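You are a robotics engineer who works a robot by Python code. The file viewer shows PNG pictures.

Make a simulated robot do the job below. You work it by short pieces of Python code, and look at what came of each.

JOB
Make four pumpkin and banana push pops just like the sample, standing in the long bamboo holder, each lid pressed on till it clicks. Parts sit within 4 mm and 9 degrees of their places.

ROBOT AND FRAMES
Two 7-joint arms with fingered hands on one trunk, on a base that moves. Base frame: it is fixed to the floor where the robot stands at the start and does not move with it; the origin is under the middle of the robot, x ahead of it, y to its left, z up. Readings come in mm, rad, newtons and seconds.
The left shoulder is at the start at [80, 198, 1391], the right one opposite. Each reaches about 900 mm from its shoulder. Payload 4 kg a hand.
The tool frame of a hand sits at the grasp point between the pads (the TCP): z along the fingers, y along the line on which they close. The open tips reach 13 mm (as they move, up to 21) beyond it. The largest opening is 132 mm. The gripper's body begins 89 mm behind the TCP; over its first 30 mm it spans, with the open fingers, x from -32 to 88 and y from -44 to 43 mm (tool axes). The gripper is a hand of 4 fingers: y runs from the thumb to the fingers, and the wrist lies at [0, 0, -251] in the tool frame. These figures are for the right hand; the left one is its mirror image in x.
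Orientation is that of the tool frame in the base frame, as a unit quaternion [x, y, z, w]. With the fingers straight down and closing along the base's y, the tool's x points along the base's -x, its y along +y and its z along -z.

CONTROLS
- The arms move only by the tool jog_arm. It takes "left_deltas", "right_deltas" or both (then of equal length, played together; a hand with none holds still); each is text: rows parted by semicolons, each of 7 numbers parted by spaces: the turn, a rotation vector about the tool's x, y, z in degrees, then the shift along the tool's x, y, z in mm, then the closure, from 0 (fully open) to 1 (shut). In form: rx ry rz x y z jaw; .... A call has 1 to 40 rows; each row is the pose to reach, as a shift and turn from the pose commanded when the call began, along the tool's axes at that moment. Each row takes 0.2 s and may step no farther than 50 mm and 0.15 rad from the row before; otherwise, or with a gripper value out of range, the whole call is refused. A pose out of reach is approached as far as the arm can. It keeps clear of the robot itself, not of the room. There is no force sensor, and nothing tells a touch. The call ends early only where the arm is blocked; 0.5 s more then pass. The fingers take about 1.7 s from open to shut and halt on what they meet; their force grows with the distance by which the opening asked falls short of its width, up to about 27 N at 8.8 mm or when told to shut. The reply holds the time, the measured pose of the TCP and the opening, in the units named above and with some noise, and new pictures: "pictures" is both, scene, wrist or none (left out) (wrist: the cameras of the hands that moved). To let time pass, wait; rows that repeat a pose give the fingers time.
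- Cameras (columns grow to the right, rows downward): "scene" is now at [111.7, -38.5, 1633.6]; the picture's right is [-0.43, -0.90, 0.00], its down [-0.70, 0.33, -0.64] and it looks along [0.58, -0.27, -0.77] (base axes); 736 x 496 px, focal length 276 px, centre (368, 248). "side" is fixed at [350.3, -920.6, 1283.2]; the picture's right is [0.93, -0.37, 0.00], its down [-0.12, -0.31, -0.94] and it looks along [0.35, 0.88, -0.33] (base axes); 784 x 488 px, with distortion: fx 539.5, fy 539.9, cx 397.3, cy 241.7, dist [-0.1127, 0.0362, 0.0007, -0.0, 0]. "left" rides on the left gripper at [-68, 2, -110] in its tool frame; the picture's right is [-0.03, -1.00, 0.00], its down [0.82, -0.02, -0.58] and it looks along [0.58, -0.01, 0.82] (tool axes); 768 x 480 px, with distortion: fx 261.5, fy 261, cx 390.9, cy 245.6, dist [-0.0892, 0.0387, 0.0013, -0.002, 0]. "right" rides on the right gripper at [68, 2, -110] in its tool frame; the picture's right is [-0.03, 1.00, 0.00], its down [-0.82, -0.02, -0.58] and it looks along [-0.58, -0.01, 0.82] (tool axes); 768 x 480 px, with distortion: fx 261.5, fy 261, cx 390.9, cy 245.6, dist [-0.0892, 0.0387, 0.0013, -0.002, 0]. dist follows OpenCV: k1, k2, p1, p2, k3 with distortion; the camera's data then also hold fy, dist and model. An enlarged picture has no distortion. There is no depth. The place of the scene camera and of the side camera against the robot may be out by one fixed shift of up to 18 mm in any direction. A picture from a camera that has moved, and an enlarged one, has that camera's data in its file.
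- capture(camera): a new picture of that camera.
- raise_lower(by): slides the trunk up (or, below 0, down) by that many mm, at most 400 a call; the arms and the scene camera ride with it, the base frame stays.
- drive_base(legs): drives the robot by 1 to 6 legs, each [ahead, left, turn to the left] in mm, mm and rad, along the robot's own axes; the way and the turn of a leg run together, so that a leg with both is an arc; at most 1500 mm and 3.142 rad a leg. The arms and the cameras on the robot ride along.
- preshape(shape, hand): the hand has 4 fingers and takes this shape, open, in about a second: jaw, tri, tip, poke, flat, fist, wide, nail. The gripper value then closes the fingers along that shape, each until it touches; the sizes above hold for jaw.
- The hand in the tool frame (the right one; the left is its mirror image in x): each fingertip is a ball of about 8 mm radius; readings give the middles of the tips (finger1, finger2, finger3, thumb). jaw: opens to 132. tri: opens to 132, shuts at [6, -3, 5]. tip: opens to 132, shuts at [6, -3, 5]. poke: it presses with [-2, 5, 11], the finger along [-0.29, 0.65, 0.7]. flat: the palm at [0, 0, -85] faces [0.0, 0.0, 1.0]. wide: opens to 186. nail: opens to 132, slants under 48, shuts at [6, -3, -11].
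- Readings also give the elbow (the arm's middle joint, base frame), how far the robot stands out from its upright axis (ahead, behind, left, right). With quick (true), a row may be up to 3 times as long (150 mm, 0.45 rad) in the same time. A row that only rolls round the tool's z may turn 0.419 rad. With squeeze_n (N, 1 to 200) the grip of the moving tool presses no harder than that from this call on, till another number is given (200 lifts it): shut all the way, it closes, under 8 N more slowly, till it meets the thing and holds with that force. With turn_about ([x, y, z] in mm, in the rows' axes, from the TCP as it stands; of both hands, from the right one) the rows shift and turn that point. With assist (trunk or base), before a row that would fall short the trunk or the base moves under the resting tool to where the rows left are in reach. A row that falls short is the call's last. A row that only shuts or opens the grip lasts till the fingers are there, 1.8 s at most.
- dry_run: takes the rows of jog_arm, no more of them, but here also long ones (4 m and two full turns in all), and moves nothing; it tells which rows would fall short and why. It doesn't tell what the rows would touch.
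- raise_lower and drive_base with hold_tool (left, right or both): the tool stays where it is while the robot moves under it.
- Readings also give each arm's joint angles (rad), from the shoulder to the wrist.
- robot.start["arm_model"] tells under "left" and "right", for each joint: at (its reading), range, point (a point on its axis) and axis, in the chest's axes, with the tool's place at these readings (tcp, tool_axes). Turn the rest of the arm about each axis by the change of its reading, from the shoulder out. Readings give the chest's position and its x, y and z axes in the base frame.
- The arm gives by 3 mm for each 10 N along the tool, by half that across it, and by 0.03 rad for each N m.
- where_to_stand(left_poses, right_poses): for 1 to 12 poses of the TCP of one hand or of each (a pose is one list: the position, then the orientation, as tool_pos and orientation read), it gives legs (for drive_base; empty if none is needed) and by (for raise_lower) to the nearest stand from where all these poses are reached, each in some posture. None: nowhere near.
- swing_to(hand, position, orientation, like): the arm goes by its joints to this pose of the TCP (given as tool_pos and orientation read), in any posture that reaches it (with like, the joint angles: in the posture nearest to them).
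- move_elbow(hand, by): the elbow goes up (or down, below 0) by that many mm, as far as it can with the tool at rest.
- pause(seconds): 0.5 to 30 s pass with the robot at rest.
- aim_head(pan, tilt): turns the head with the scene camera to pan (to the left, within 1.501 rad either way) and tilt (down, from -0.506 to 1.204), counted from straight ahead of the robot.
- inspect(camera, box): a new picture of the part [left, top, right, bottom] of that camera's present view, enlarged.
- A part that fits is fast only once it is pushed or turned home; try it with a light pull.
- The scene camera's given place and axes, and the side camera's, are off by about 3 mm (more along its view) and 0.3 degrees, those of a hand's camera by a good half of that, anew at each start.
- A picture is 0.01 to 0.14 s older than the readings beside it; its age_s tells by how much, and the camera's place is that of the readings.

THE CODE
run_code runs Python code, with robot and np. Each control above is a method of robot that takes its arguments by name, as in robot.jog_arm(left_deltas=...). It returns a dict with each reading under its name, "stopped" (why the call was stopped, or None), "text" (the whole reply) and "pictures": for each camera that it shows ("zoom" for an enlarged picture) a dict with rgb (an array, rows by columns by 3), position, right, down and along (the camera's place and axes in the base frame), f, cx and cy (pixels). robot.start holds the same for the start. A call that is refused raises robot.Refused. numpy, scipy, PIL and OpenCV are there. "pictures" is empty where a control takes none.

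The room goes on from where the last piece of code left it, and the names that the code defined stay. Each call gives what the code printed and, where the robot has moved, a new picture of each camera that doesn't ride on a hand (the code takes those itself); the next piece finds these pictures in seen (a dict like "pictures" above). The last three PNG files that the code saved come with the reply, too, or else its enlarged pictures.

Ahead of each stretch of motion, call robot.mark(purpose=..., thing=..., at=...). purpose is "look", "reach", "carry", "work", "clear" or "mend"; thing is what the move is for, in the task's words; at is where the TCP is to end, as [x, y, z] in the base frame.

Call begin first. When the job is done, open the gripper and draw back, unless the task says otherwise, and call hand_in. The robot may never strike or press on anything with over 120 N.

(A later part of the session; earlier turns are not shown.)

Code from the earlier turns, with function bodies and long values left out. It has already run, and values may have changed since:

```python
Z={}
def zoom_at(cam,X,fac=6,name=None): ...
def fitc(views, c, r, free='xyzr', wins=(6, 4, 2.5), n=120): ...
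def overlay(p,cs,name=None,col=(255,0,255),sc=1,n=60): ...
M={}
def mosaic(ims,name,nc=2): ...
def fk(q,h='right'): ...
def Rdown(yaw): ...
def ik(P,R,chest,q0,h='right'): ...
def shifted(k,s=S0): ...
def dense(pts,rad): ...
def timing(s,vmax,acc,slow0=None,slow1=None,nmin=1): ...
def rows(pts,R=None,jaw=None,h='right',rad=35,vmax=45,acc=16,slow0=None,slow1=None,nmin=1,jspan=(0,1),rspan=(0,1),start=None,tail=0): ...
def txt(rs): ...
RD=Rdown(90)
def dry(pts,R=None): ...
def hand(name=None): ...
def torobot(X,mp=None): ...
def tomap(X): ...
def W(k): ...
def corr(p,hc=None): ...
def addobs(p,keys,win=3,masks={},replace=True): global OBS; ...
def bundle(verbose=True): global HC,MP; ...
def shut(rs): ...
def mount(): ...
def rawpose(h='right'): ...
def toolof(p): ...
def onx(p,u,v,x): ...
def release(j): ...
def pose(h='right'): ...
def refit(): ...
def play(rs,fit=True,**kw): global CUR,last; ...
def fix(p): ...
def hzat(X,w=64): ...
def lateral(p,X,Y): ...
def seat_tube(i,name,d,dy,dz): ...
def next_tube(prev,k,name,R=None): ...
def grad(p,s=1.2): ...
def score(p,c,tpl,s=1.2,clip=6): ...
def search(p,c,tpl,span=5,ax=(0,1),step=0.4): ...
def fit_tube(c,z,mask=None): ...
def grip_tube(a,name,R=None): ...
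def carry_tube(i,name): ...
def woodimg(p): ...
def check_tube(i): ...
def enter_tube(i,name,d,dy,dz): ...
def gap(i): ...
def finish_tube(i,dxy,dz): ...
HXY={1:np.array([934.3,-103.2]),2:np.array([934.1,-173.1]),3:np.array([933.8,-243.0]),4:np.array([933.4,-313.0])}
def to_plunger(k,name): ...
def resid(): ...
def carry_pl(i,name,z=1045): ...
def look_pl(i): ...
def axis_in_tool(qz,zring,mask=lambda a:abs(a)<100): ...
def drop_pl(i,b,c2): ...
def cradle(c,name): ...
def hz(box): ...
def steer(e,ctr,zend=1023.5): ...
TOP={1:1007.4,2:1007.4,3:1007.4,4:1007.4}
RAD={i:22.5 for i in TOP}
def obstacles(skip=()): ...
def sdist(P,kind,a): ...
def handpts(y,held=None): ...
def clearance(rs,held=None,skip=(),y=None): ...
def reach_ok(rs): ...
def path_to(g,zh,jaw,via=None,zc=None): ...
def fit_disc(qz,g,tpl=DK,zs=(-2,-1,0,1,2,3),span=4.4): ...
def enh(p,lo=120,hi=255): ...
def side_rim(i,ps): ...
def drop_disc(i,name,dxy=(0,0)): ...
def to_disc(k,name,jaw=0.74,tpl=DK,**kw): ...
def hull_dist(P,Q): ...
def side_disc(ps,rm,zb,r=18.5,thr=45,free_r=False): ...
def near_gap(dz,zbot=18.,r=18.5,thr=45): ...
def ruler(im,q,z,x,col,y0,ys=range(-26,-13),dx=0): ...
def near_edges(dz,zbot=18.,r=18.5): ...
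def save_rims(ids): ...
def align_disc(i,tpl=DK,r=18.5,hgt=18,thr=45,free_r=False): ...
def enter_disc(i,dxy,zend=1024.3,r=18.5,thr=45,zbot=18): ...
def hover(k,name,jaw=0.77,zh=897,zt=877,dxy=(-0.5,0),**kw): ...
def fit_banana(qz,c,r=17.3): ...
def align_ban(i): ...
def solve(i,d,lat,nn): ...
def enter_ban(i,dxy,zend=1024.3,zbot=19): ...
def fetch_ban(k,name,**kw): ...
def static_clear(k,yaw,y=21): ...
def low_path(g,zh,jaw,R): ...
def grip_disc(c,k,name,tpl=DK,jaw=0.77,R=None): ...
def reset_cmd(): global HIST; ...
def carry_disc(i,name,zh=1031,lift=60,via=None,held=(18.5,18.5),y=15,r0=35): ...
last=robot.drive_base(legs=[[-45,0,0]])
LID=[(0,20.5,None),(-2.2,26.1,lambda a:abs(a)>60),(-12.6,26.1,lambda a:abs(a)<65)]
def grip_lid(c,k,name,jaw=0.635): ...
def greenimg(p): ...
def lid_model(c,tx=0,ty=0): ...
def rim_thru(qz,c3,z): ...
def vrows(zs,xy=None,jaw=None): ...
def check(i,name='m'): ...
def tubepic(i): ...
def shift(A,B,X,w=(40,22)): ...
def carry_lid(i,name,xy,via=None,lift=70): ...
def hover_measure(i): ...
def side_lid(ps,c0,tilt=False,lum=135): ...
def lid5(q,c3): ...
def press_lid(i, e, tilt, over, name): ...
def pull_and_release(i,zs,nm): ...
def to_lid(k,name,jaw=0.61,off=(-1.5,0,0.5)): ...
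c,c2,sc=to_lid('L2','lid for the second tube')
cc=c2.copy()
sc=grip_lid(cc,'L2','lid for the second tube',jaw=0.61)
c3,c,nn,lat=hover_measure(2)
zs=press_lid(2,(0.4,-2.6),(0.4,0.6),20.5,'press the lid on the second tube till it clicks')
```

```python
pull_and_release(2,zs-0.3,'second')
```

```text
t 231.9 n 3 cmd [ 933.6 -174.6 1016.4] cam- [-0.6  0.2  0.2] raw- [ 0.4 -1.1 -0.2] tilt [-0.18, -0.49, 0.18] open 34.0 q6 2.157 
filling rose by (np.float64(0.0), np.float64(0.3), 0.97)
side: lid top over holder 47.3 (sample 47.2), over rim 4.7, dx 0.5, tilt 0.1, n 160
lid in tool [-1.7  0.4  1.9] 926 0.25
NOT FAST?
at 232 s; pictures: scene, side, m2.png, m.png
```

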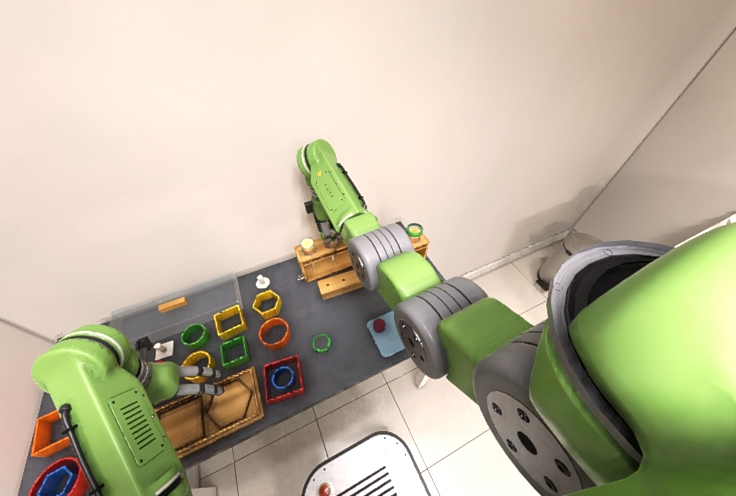

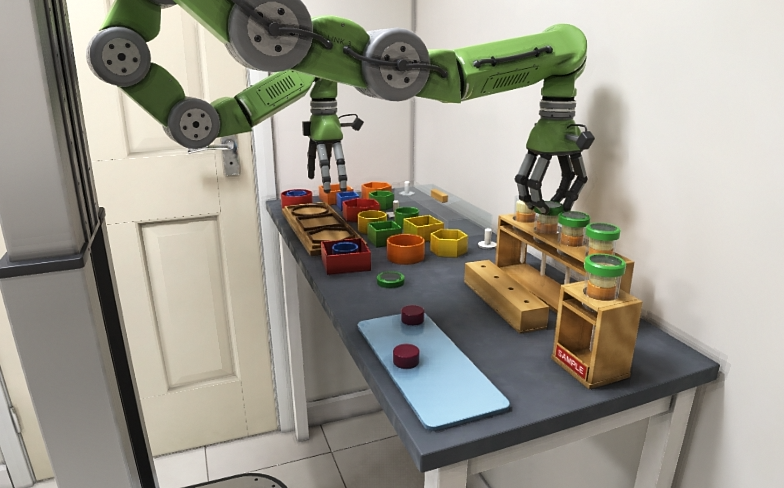

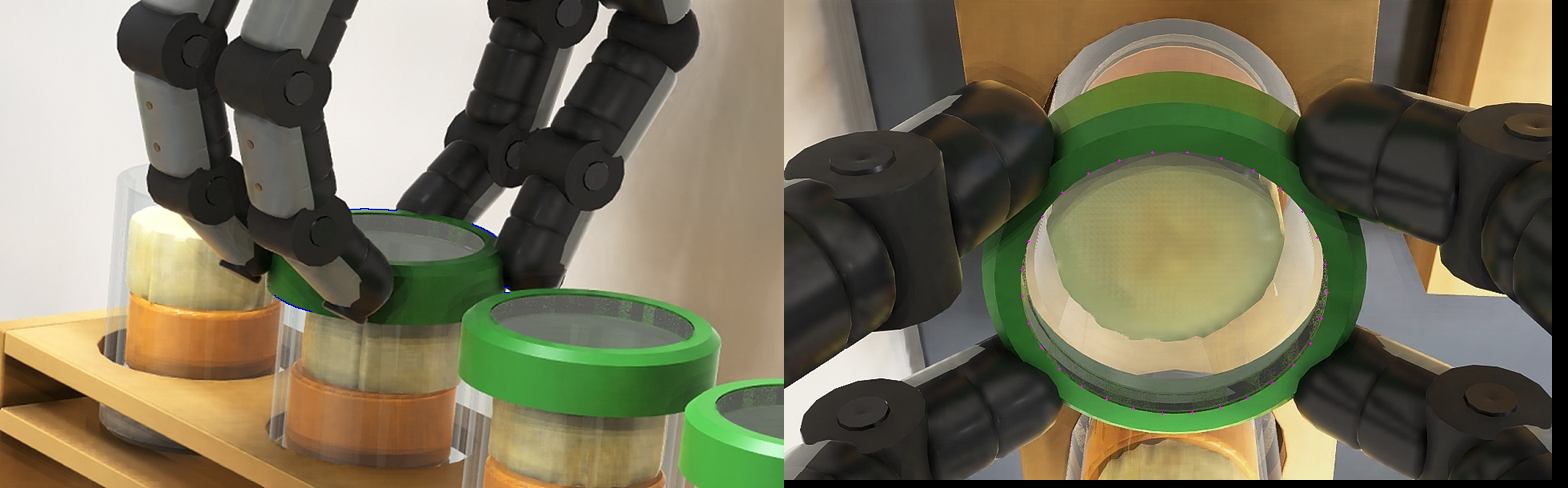

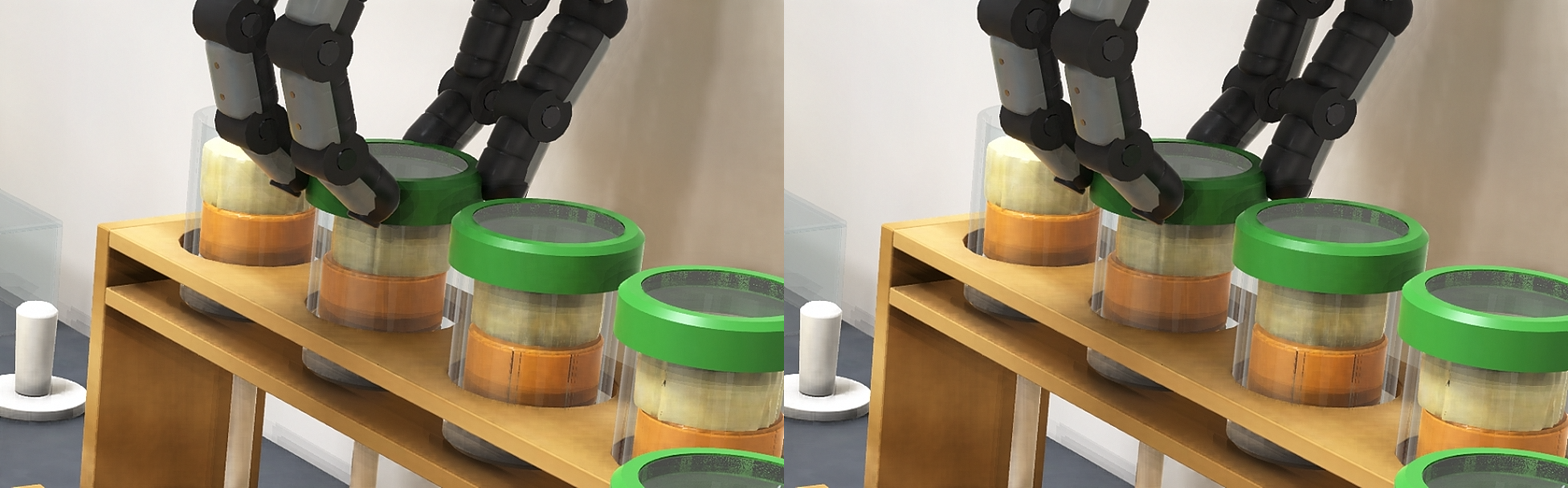

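```python
A=tubepic(2); H=M['H2']
robot.mark(purpose='work',thing='light pull on the lid of the second tube',at=[*HXY[2].tolist(),1019.5])
play(vrows([1018,1019.5]),fit=False)
B=tubepic(2); print('filling rose by',shift(A,B,H[:3]+[-13,-13,19])); check(2,'m2'); mosaic([A['rgb'],B['rgb']],'m')
```

```text
t 232.6 n 2 cmd [ 933.6 -174.6 1019.5] cam- [-1.7  1.6 -1.5] raw- [-0.9 -0.4 -0.1] tilt [-0.31, -0.5, 0.17] open 34.0 q6 2.166 
filling rose by (np.float64(3.4), np.float64(0.0), 0.95)
side: lid top over holder 50.8 (sample 47.2), over rim 8.2, dx -0.4, tilt 0.1, n 192
lid in tool [-1.8  0.4  2.1] 926 0.27
at 233 s; pictures: scene, side, m2.png, m.png
```

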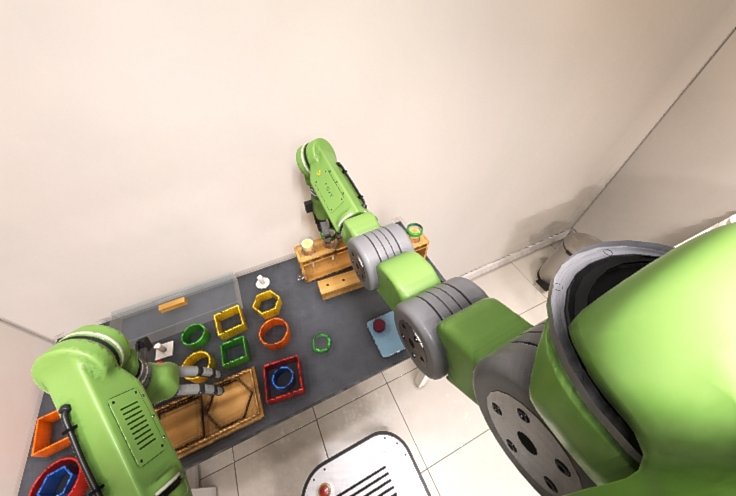

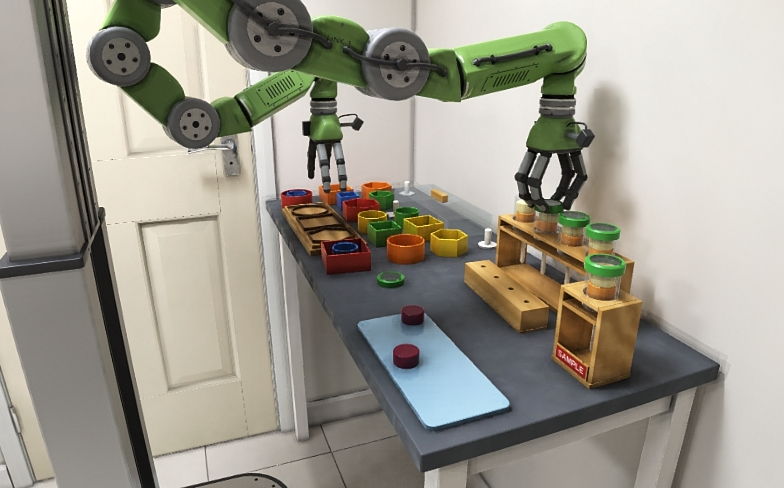

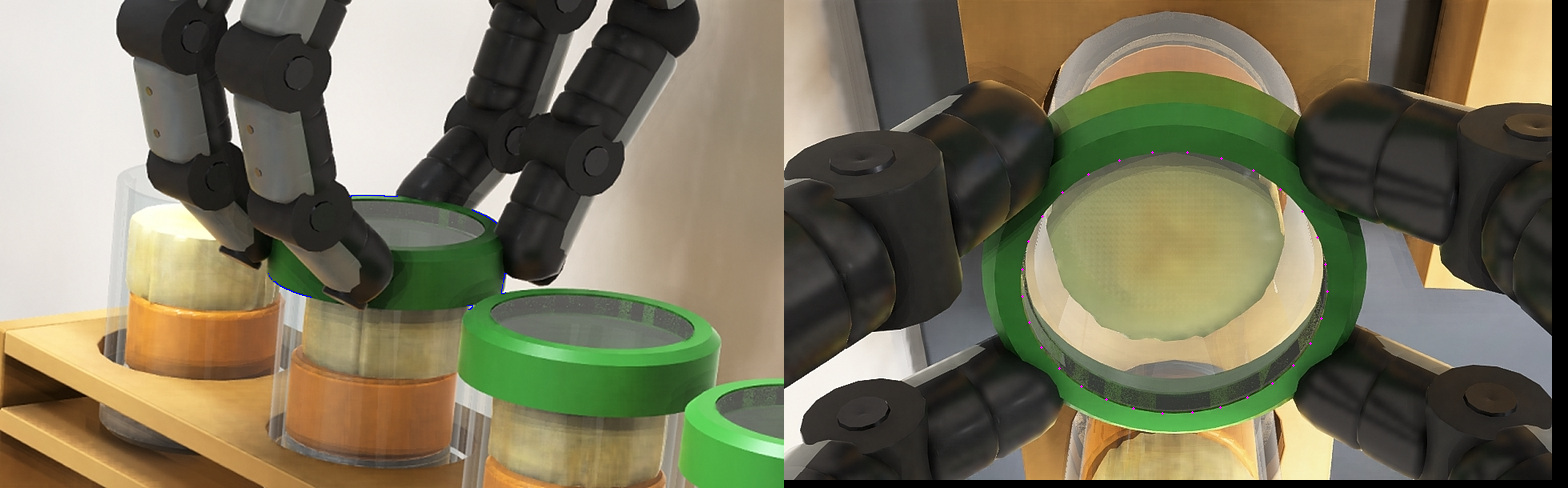

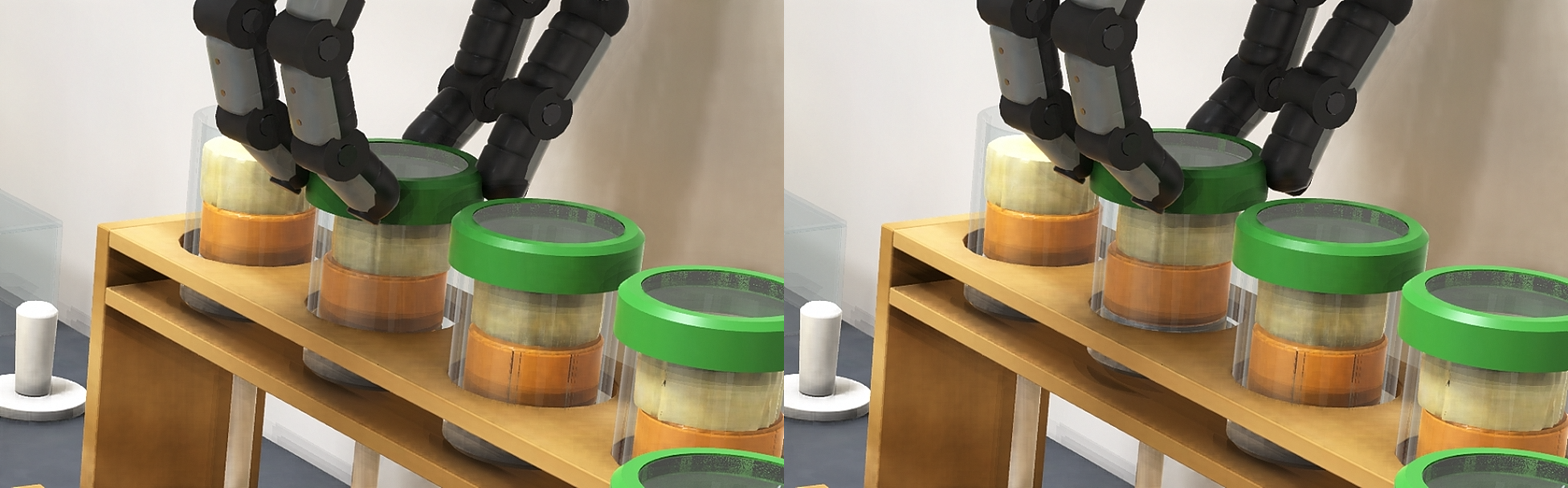

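```python
robot.mark(purpose='carry',thing='second push pop back on its seat in the holder',at=[*HXY[2].tolist(),1014.5])
play(vrows([1016.8,1014.6]),fit=False)
robot.mark(purpose='clear',thing='lid on the second tube',at=[*HXY[2].tolist(),1014.5])
release(0.61); TOP[2]=1012.3; RAD[2]=26.2; HXY[2]=np.array([933.3,-173.0])
C=tubepic(2); s=shift(A,C,H[:3]+[-13,-13,19]); print('filling vs seated state',s); hh=check(2,'m2')
assert abs(s[0])<0.8 and hh<48.3
c,c2,sc=to_lid('L1','lid for the first tube'); print(c,c2,sc)
```

```text
t 233.2 n 2 cmd [ 933.6 -174.6 1014.6] cam- [-1.4  0.7  1.2] raw- [-0.2  0.5  0.8] tilt [-0.3, -0.46, 0.16] open 34.0 q6 2.154 
t 234.5 n 1 cmd [ 933.5 -174.6 1014.6] cam- [-0.9 -0.7 -0. ] raw- [ 0.3  0.3 -0.4] tilt [-0.32, -0.47, 0.18] open 53.4 q6 2.149 
filling vs seated state (np.float64(-0.3), np.float64(-0.3), 0.96)
side: lid top over holder 47.2 (sample 47.2), over rim 4.6, dx -0.3, tilt 0.2, n 198
lid in tool [-1.9  0.5  1.6] 1086 0.24
clear [('tube2', 2.1), ('L1', 11.0), ('tube1', 23.0), ('tube3', 24.2)]
t 237.9 n 11 cmd [683.2 -43.5 883.7] cam- [ 0.3 -0.3 -2.2] raw- [-0.6 -1.7 -2.8] tilt [0.02, 0.01, 0.09] open 52.0 q6 2.248 
disc [684.5 -40.7 863.7] [703, 814, 1014, 1095, 1091, 921]
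refined [684.5 -41.1 864.3  20.5] 0.21 resid [-0.1 -1.  -2.5]
[684.5 -40.7 863.7] [684.5 -41.1 864.3] 1095
at 238 s; pictures: scene, side, m2.png, m3.png
```

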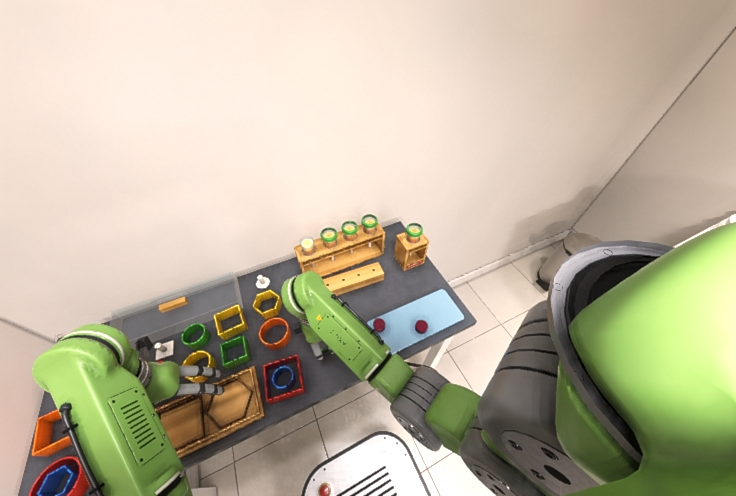

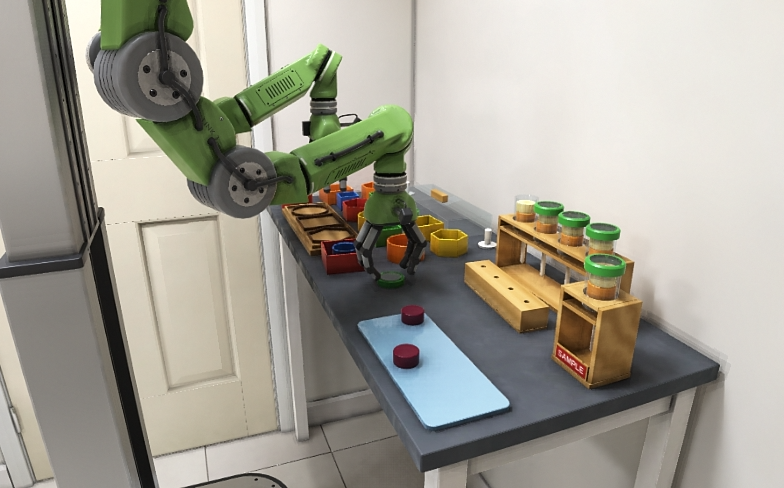

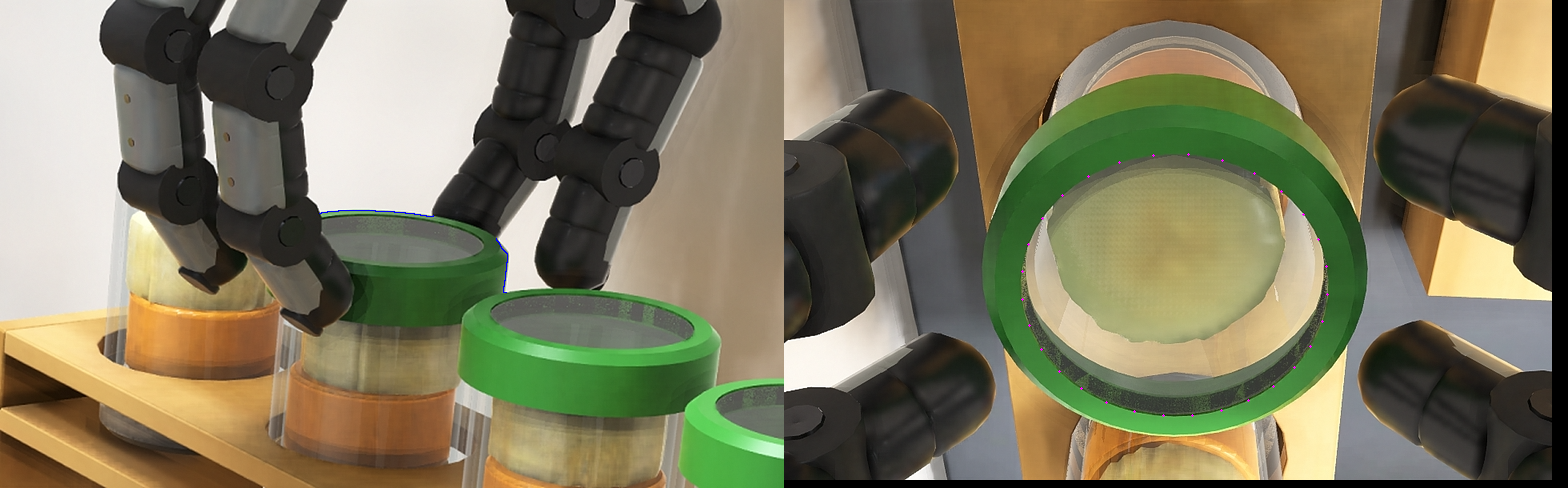

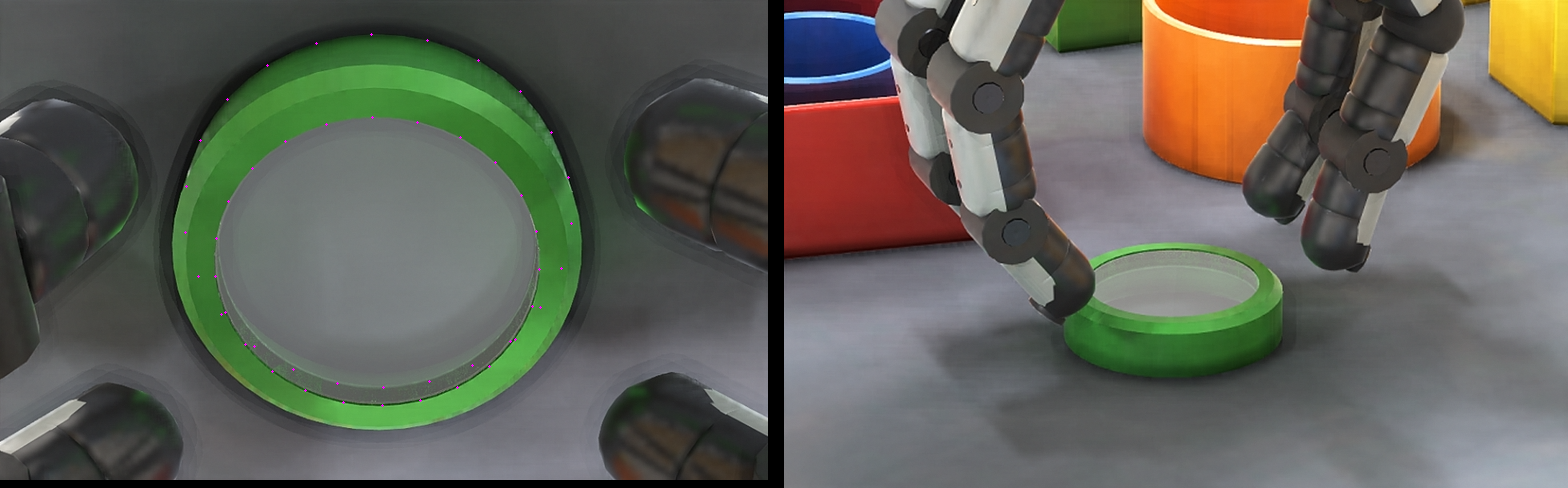

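```python
cc=c2.copy(); cc[2]=865.0; cc[0]-=0.3
sc=grip_lid(cc,'L1','lid for the first tube',jaw=0.61)
assert sc>750 and 32<last['right_opening']<36
carry_lid(1,'lid for the first tube',(934.2,-103.3))
c3,c,nn,lat=hover_measure(1); print('side tilt',side_lid.tilt,'hand 5dof',lid5(Z['h'],c3))
```

```text
clear [('orangering', 27.4), ('redbox', 32.4), ('block', 62.1), ('R1', 106.1)]
t 240.1 n 5 cmd [684.1 -42.9 864.8] cam- [0.1 0.8 0.1] raw- [-0.6  0.4 -0. ] tilt [-0.03, 0.0, 0.14] open 34.3 q6 2.171 
[[17.9, 25.3, 5.0], [-18.1, 24.9, 5.0], [-17.9, -25.4, 5.7], [18.9, -23.8, 5.2]]
lid in tool [-1.3  0.1  2.7] 771 0.24
clear [('tube1', 7.0), ('tube2', 15.9), ('orangering', 28.3), ('redbox', 32.4)]
t 243.6 n 12 cmd [ 934.4 -103.2 1028.9] cam- [1.4 0.6 0. ] raw- [ 2.5  1.2 -0.6] tilt [-0.01, 0.02, 0.1] open 34.3 q6 2.154 
lid [ 934.5 -102.5 1026.9   20.5] in tool [-0.7 -0.   2. ] 949 0.25
side lid-rim [ 1.8  0.  18.1] tilt 0.6 388 0.3135708552130154 lat [ 0.8 -0.6] 1.48
hole-lid [ -2.4   0.8 -62. ] 168
rim-lid [ -1.9  -1.  -18.1] 174
rim-lid [ -0.6   2.8 -18.1] 156
rim-lid [ -1.9  -1.  -18.1] 247
side tilt [0.3 0.6] hand 5dof (array([ 934.5, -102.2, 1026.4,    0.9,    0.3]), np.float64(0.2310492710961889))
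at 244 s; pictures: scene, side, m2.png, m.png
```

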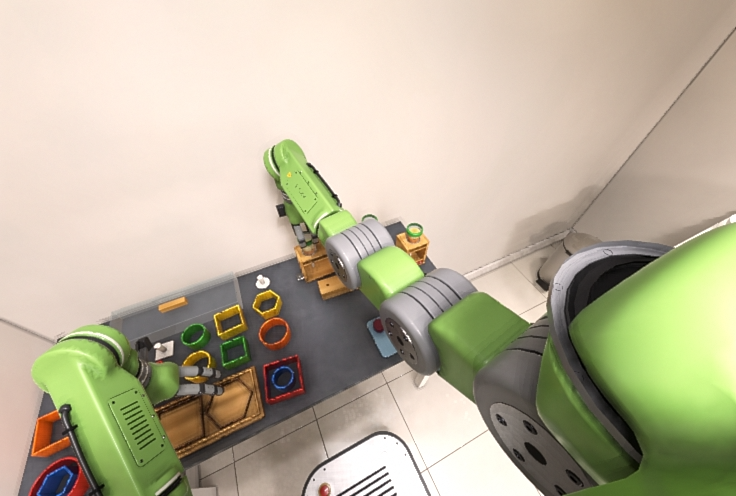

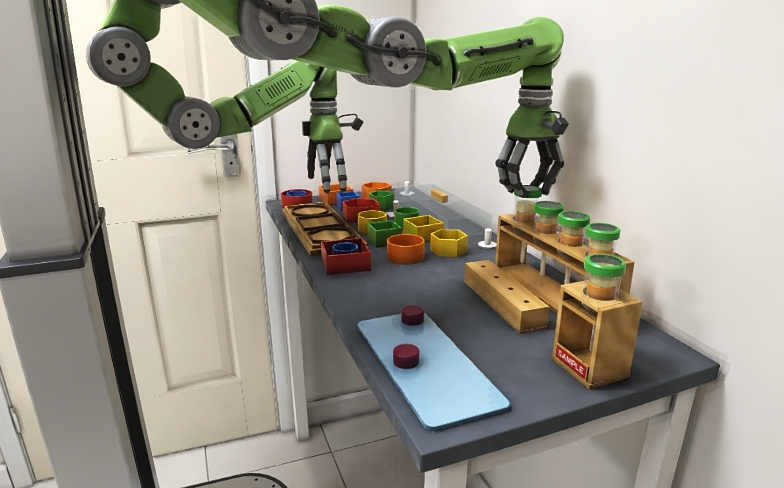

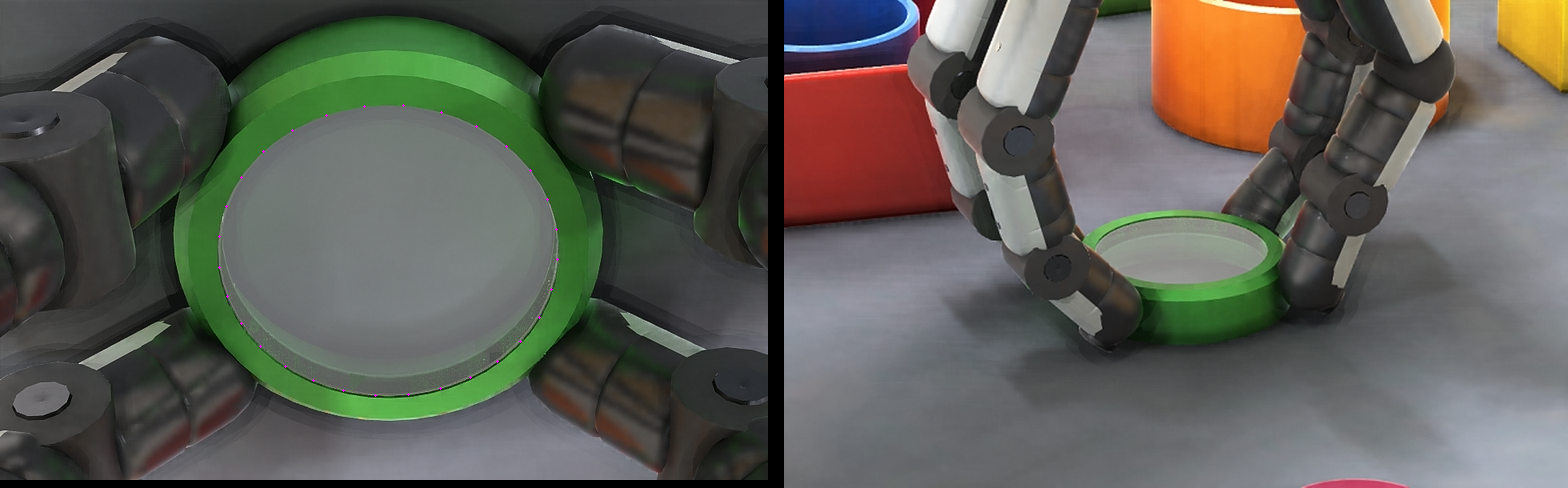

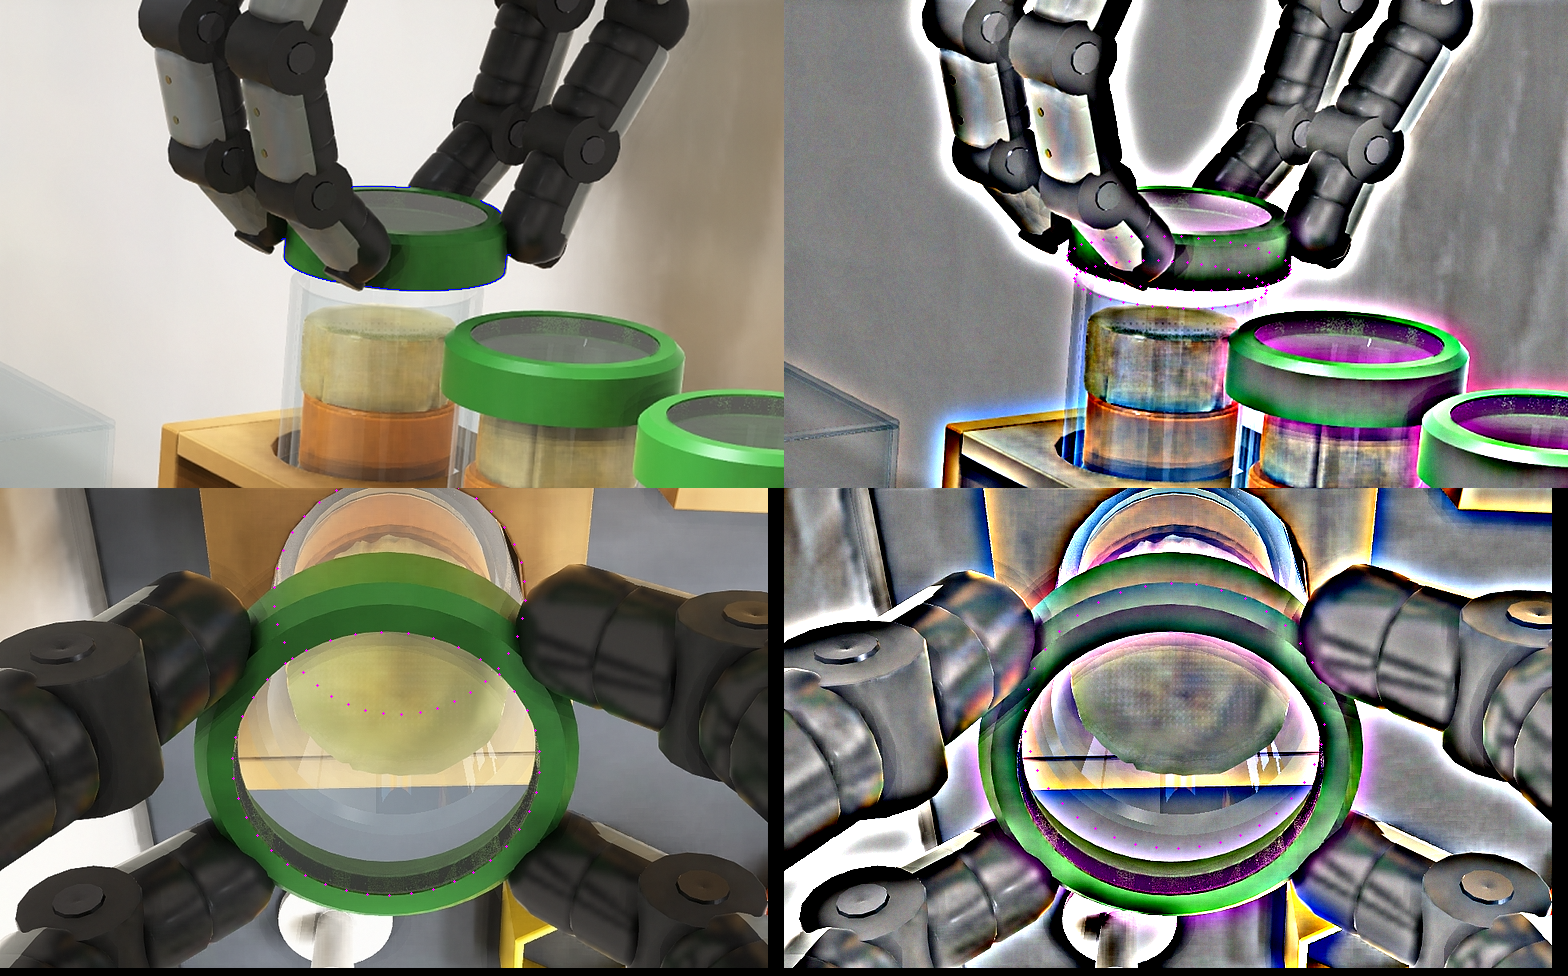

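```python
zs=press_lid(1,(-1.8,0.1),(0.4,0.4),18.3,'press the lid on the first tube till it clicks'); print(zs)
check(1)
```

```text
t 245.6 n 8 cmd [ 932.4 -102.9 1006.6] cam- [ 0.  -0.3  6.4] raw- [2.1 1.  7.5] tilt [-0.35, -0.75, 0.21] open 34.4 q6 2.11 
1015.6316262065375
side: lid top over holder 47.2 (sample 47.2), over rim 4.8, dx -1.3, tilt 0.2, n 176
lid in tool [-0.8  0.2  1.6] 939 0.25
at 246 s; pictures: scene, side, m.png
```

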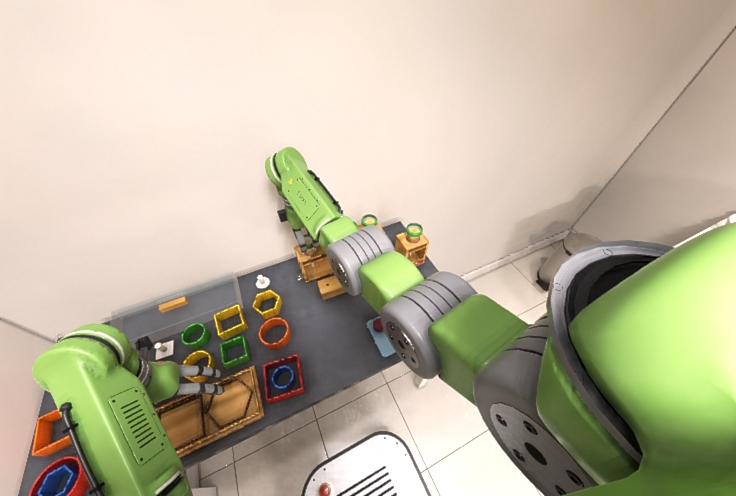

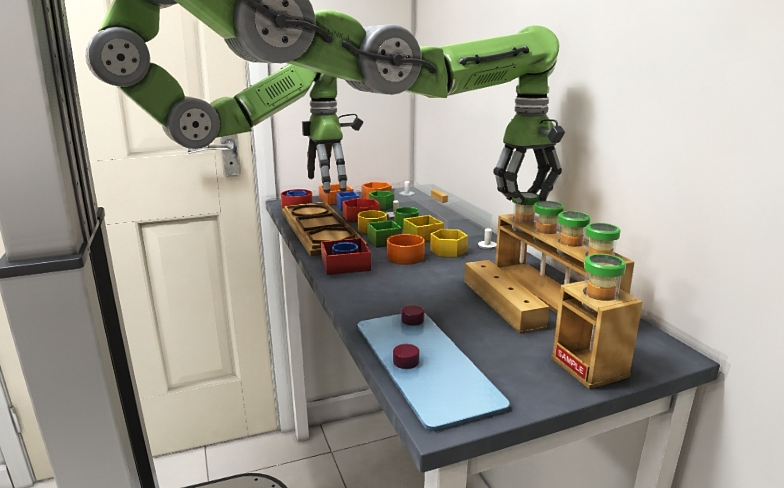

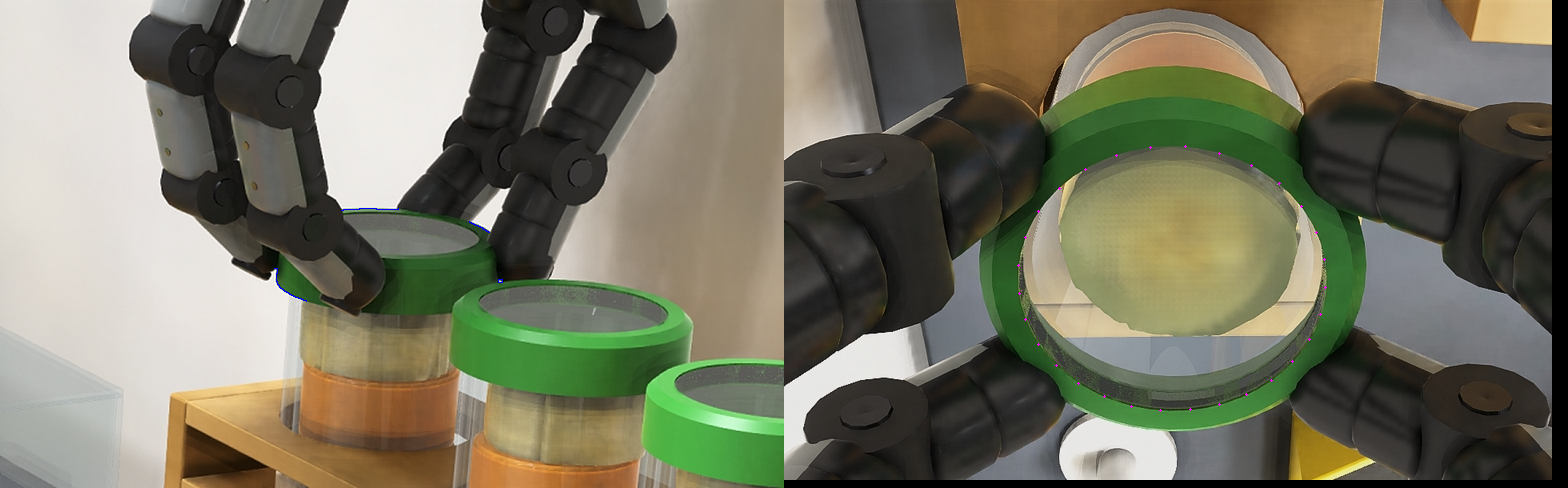

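```python
pull_and_release(1,1015.0,'first')
```

```text
t 246.5 n 3 cmd [ 932.4 -102.9 1018. ] cam- [ 0.5 -1.1 -2.5] raw- [-0.8 -0.2 -1.9] tilt [-0.25, -0.49, 0.11] open 34.4 q6 2.14 
filling rose by (np.float64(0.3), np.float64(0.0), 0.97)
side: lid top over holder 47.8 (sample 47.2), over rim 5.4, dx -2.0, tilt -0.4, n 175
lid in tool [-0.8  0.1  2.3] 904 0.46
NOT FAST?
at 247 s; pictures: scene, side, m2.png, m.png
```

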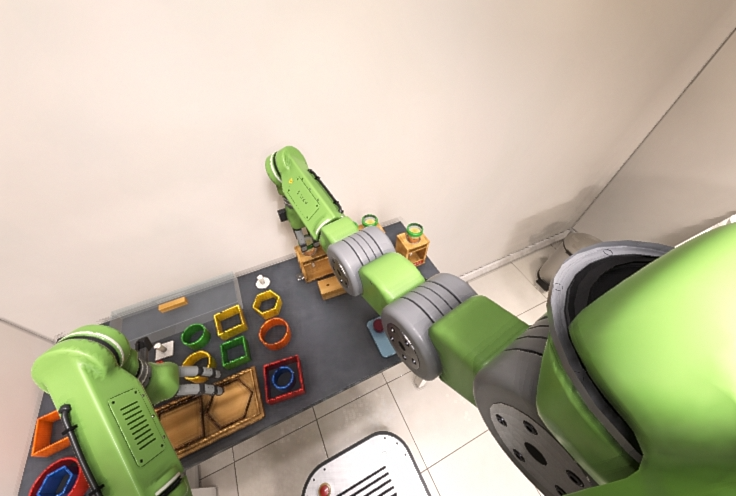

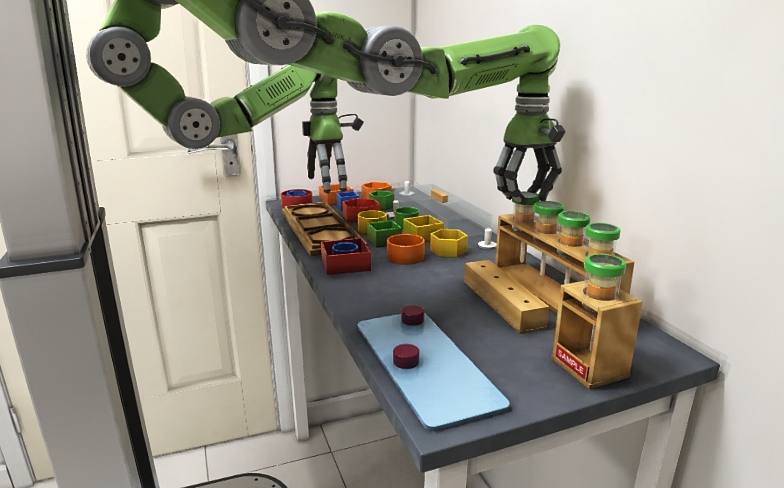

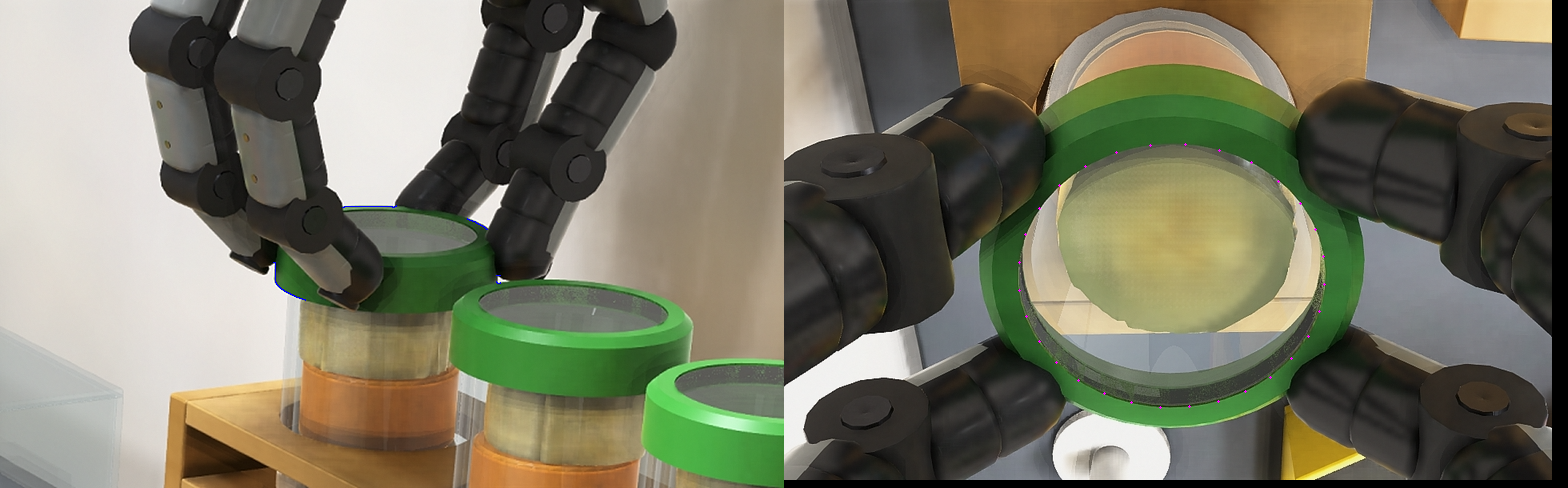

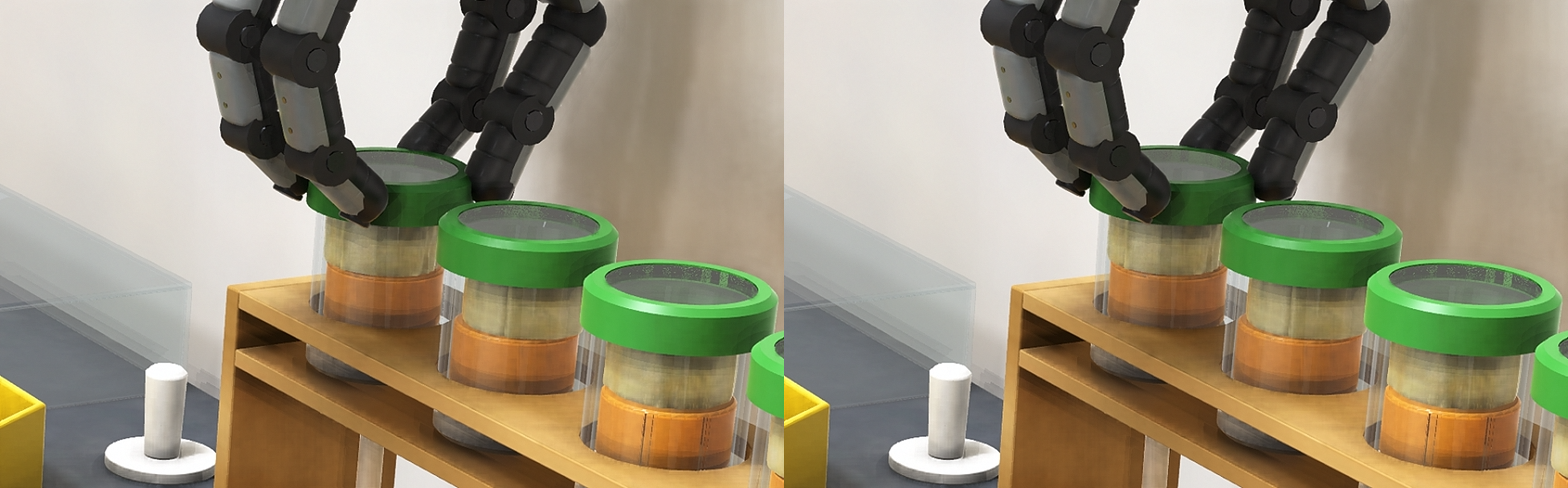

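```python
A=tubepic(1); H=M['H1']
robot.mark(purpose='work',thing='light pull on the lid of the first tube',at=[*HXY[1].tolist(),1021])
play(vrows([1019.5,1021]),fit=False)
B=tubepic(1); print('filling rose by',shift(A,B,H[:3]+[-13,-13,19])); check(1,'m2'); mosaic([A['rgb'],B['rgb']],'m')
```

```text
t 247.2 n 2 cmd [ 932.4 -102.9 1021. ] cam- [ 0.8 -0.5 -0.3] raw- [-0.2 -0.2 -0.7] tilt [-0.25, -0.52, 0.1] open 34.4 q6 2.152 
filling rose by (np.float64(4.0), np.float64(0.3), 0.98)
side: lid top over holder 51.9 (sample 47.2), over rim 9.5, dx -2.2, tilt -0.4, n 219
lid in tool [-0.8  0.2  2.3] 907 0.27
at 247 s; pictures: scene, side, m2.png, m.png
```

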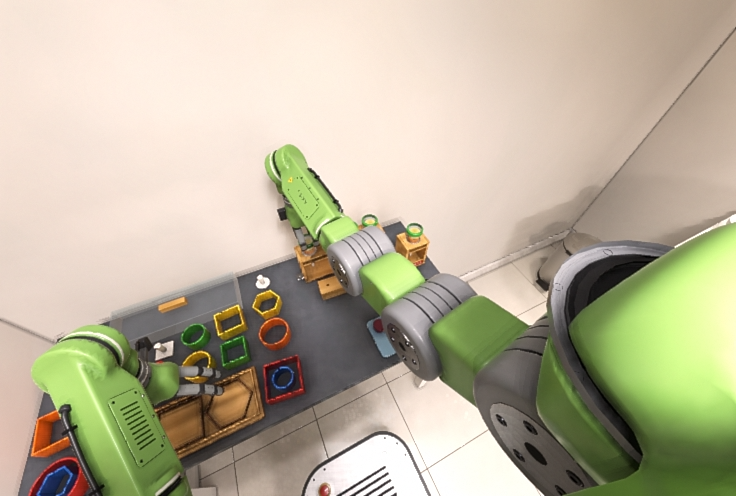

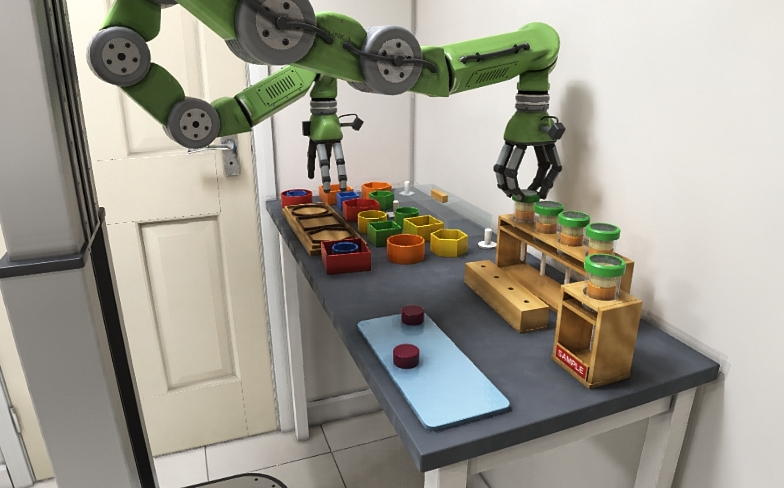

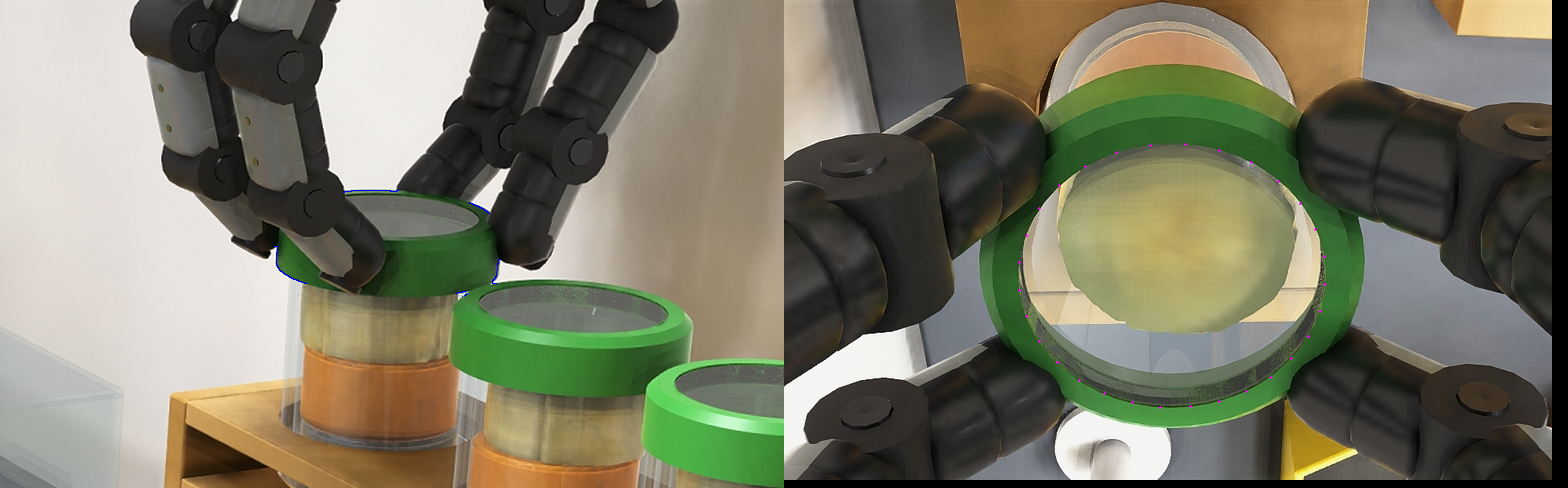

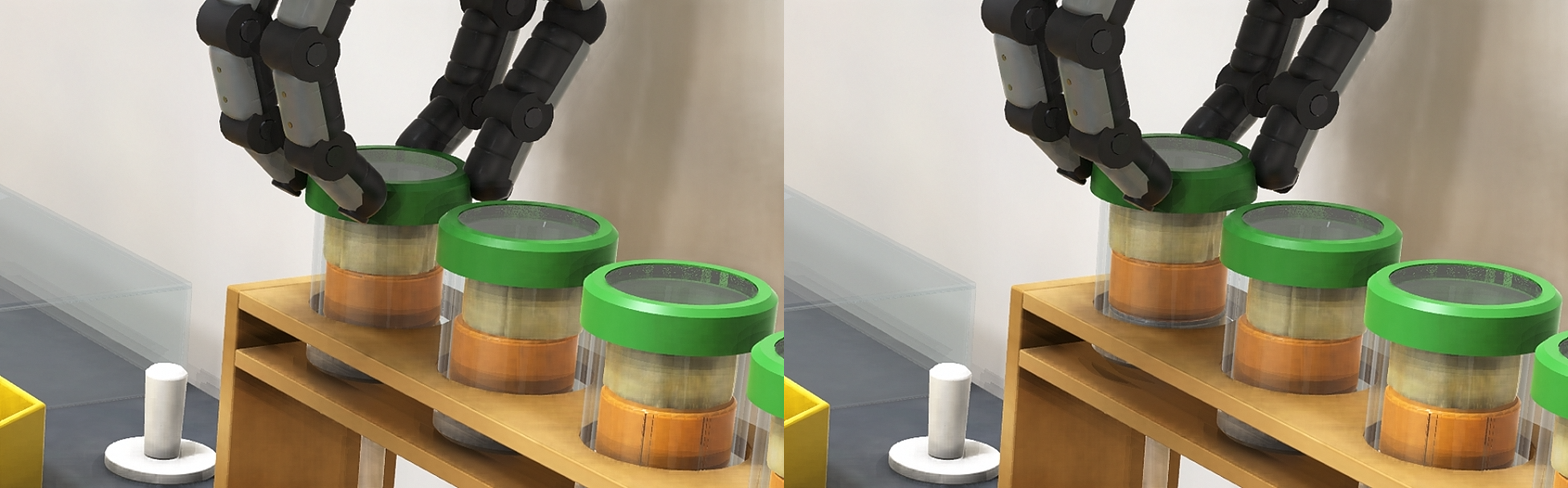

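```python
robot.mark(purpose='carry',thing='first push pop back on its seat in the holder',at=[*HXY[1].tolist(),1015])
play(vrows([1017.6,1015.0]),fit=False)
robot.mark(purpose='clear',thing='lid on the first tube',at=[690,-170,1010])
release(0.61); TOP[1]=1012.3; RAD[1]=26.2
hh=check(1,'m2'); assert hh<48.3
t=pose()[0]
rs=rows([[t[0],t[1],1052],[830,-130,1052],[690,-170,1010]],R=RD,jaw=0.0,rad=[16,60],jspan=(0.5,1.0),rspan=(0.3,1))
cl=clearance(rs); assert reach_ok(rs) and cl>0.5
play(rs)
```

```text
t 248.1 n 2 cmd [ 932.4 -102.9 1015. ] cam- [-0.5 -0.2 -0.4] raw- [0.9 0.9 0.2] tilt [-0.24, -0.6, 0.16] open 34.4 q6 2.133 
t 249.3 n 1 cmd [ 932.3 -102.8 1015.1] cam- [-0.2 -0.1  0.9] raw- [-0.6  0.5  0. ] tilt [-0.31, -0.44, 0.09] open 53.3 q6 2.133 
side: lid top over holder 47.2 (sample 47.2), over rim 4.8, dx -1.8, tilt -0.1, n 198
lid in tool [-0.5 -1.4  2.5] 1074 0.23
clear [('tube1', 3.0), ('tube2', 25.8), ('wall', 31.7), ('holder', 35.9)]
t 252.4 n 10 cmd [ 690. -170. 1010.] cam- [-0.6  0.5 -0.1] raw- [ 0.1  0.4 -0.6] tilt [-0.08, -0.07, 0.1] open 131.2 q6 2.775
at 252 s; pictures: scene, side, m2.png
```

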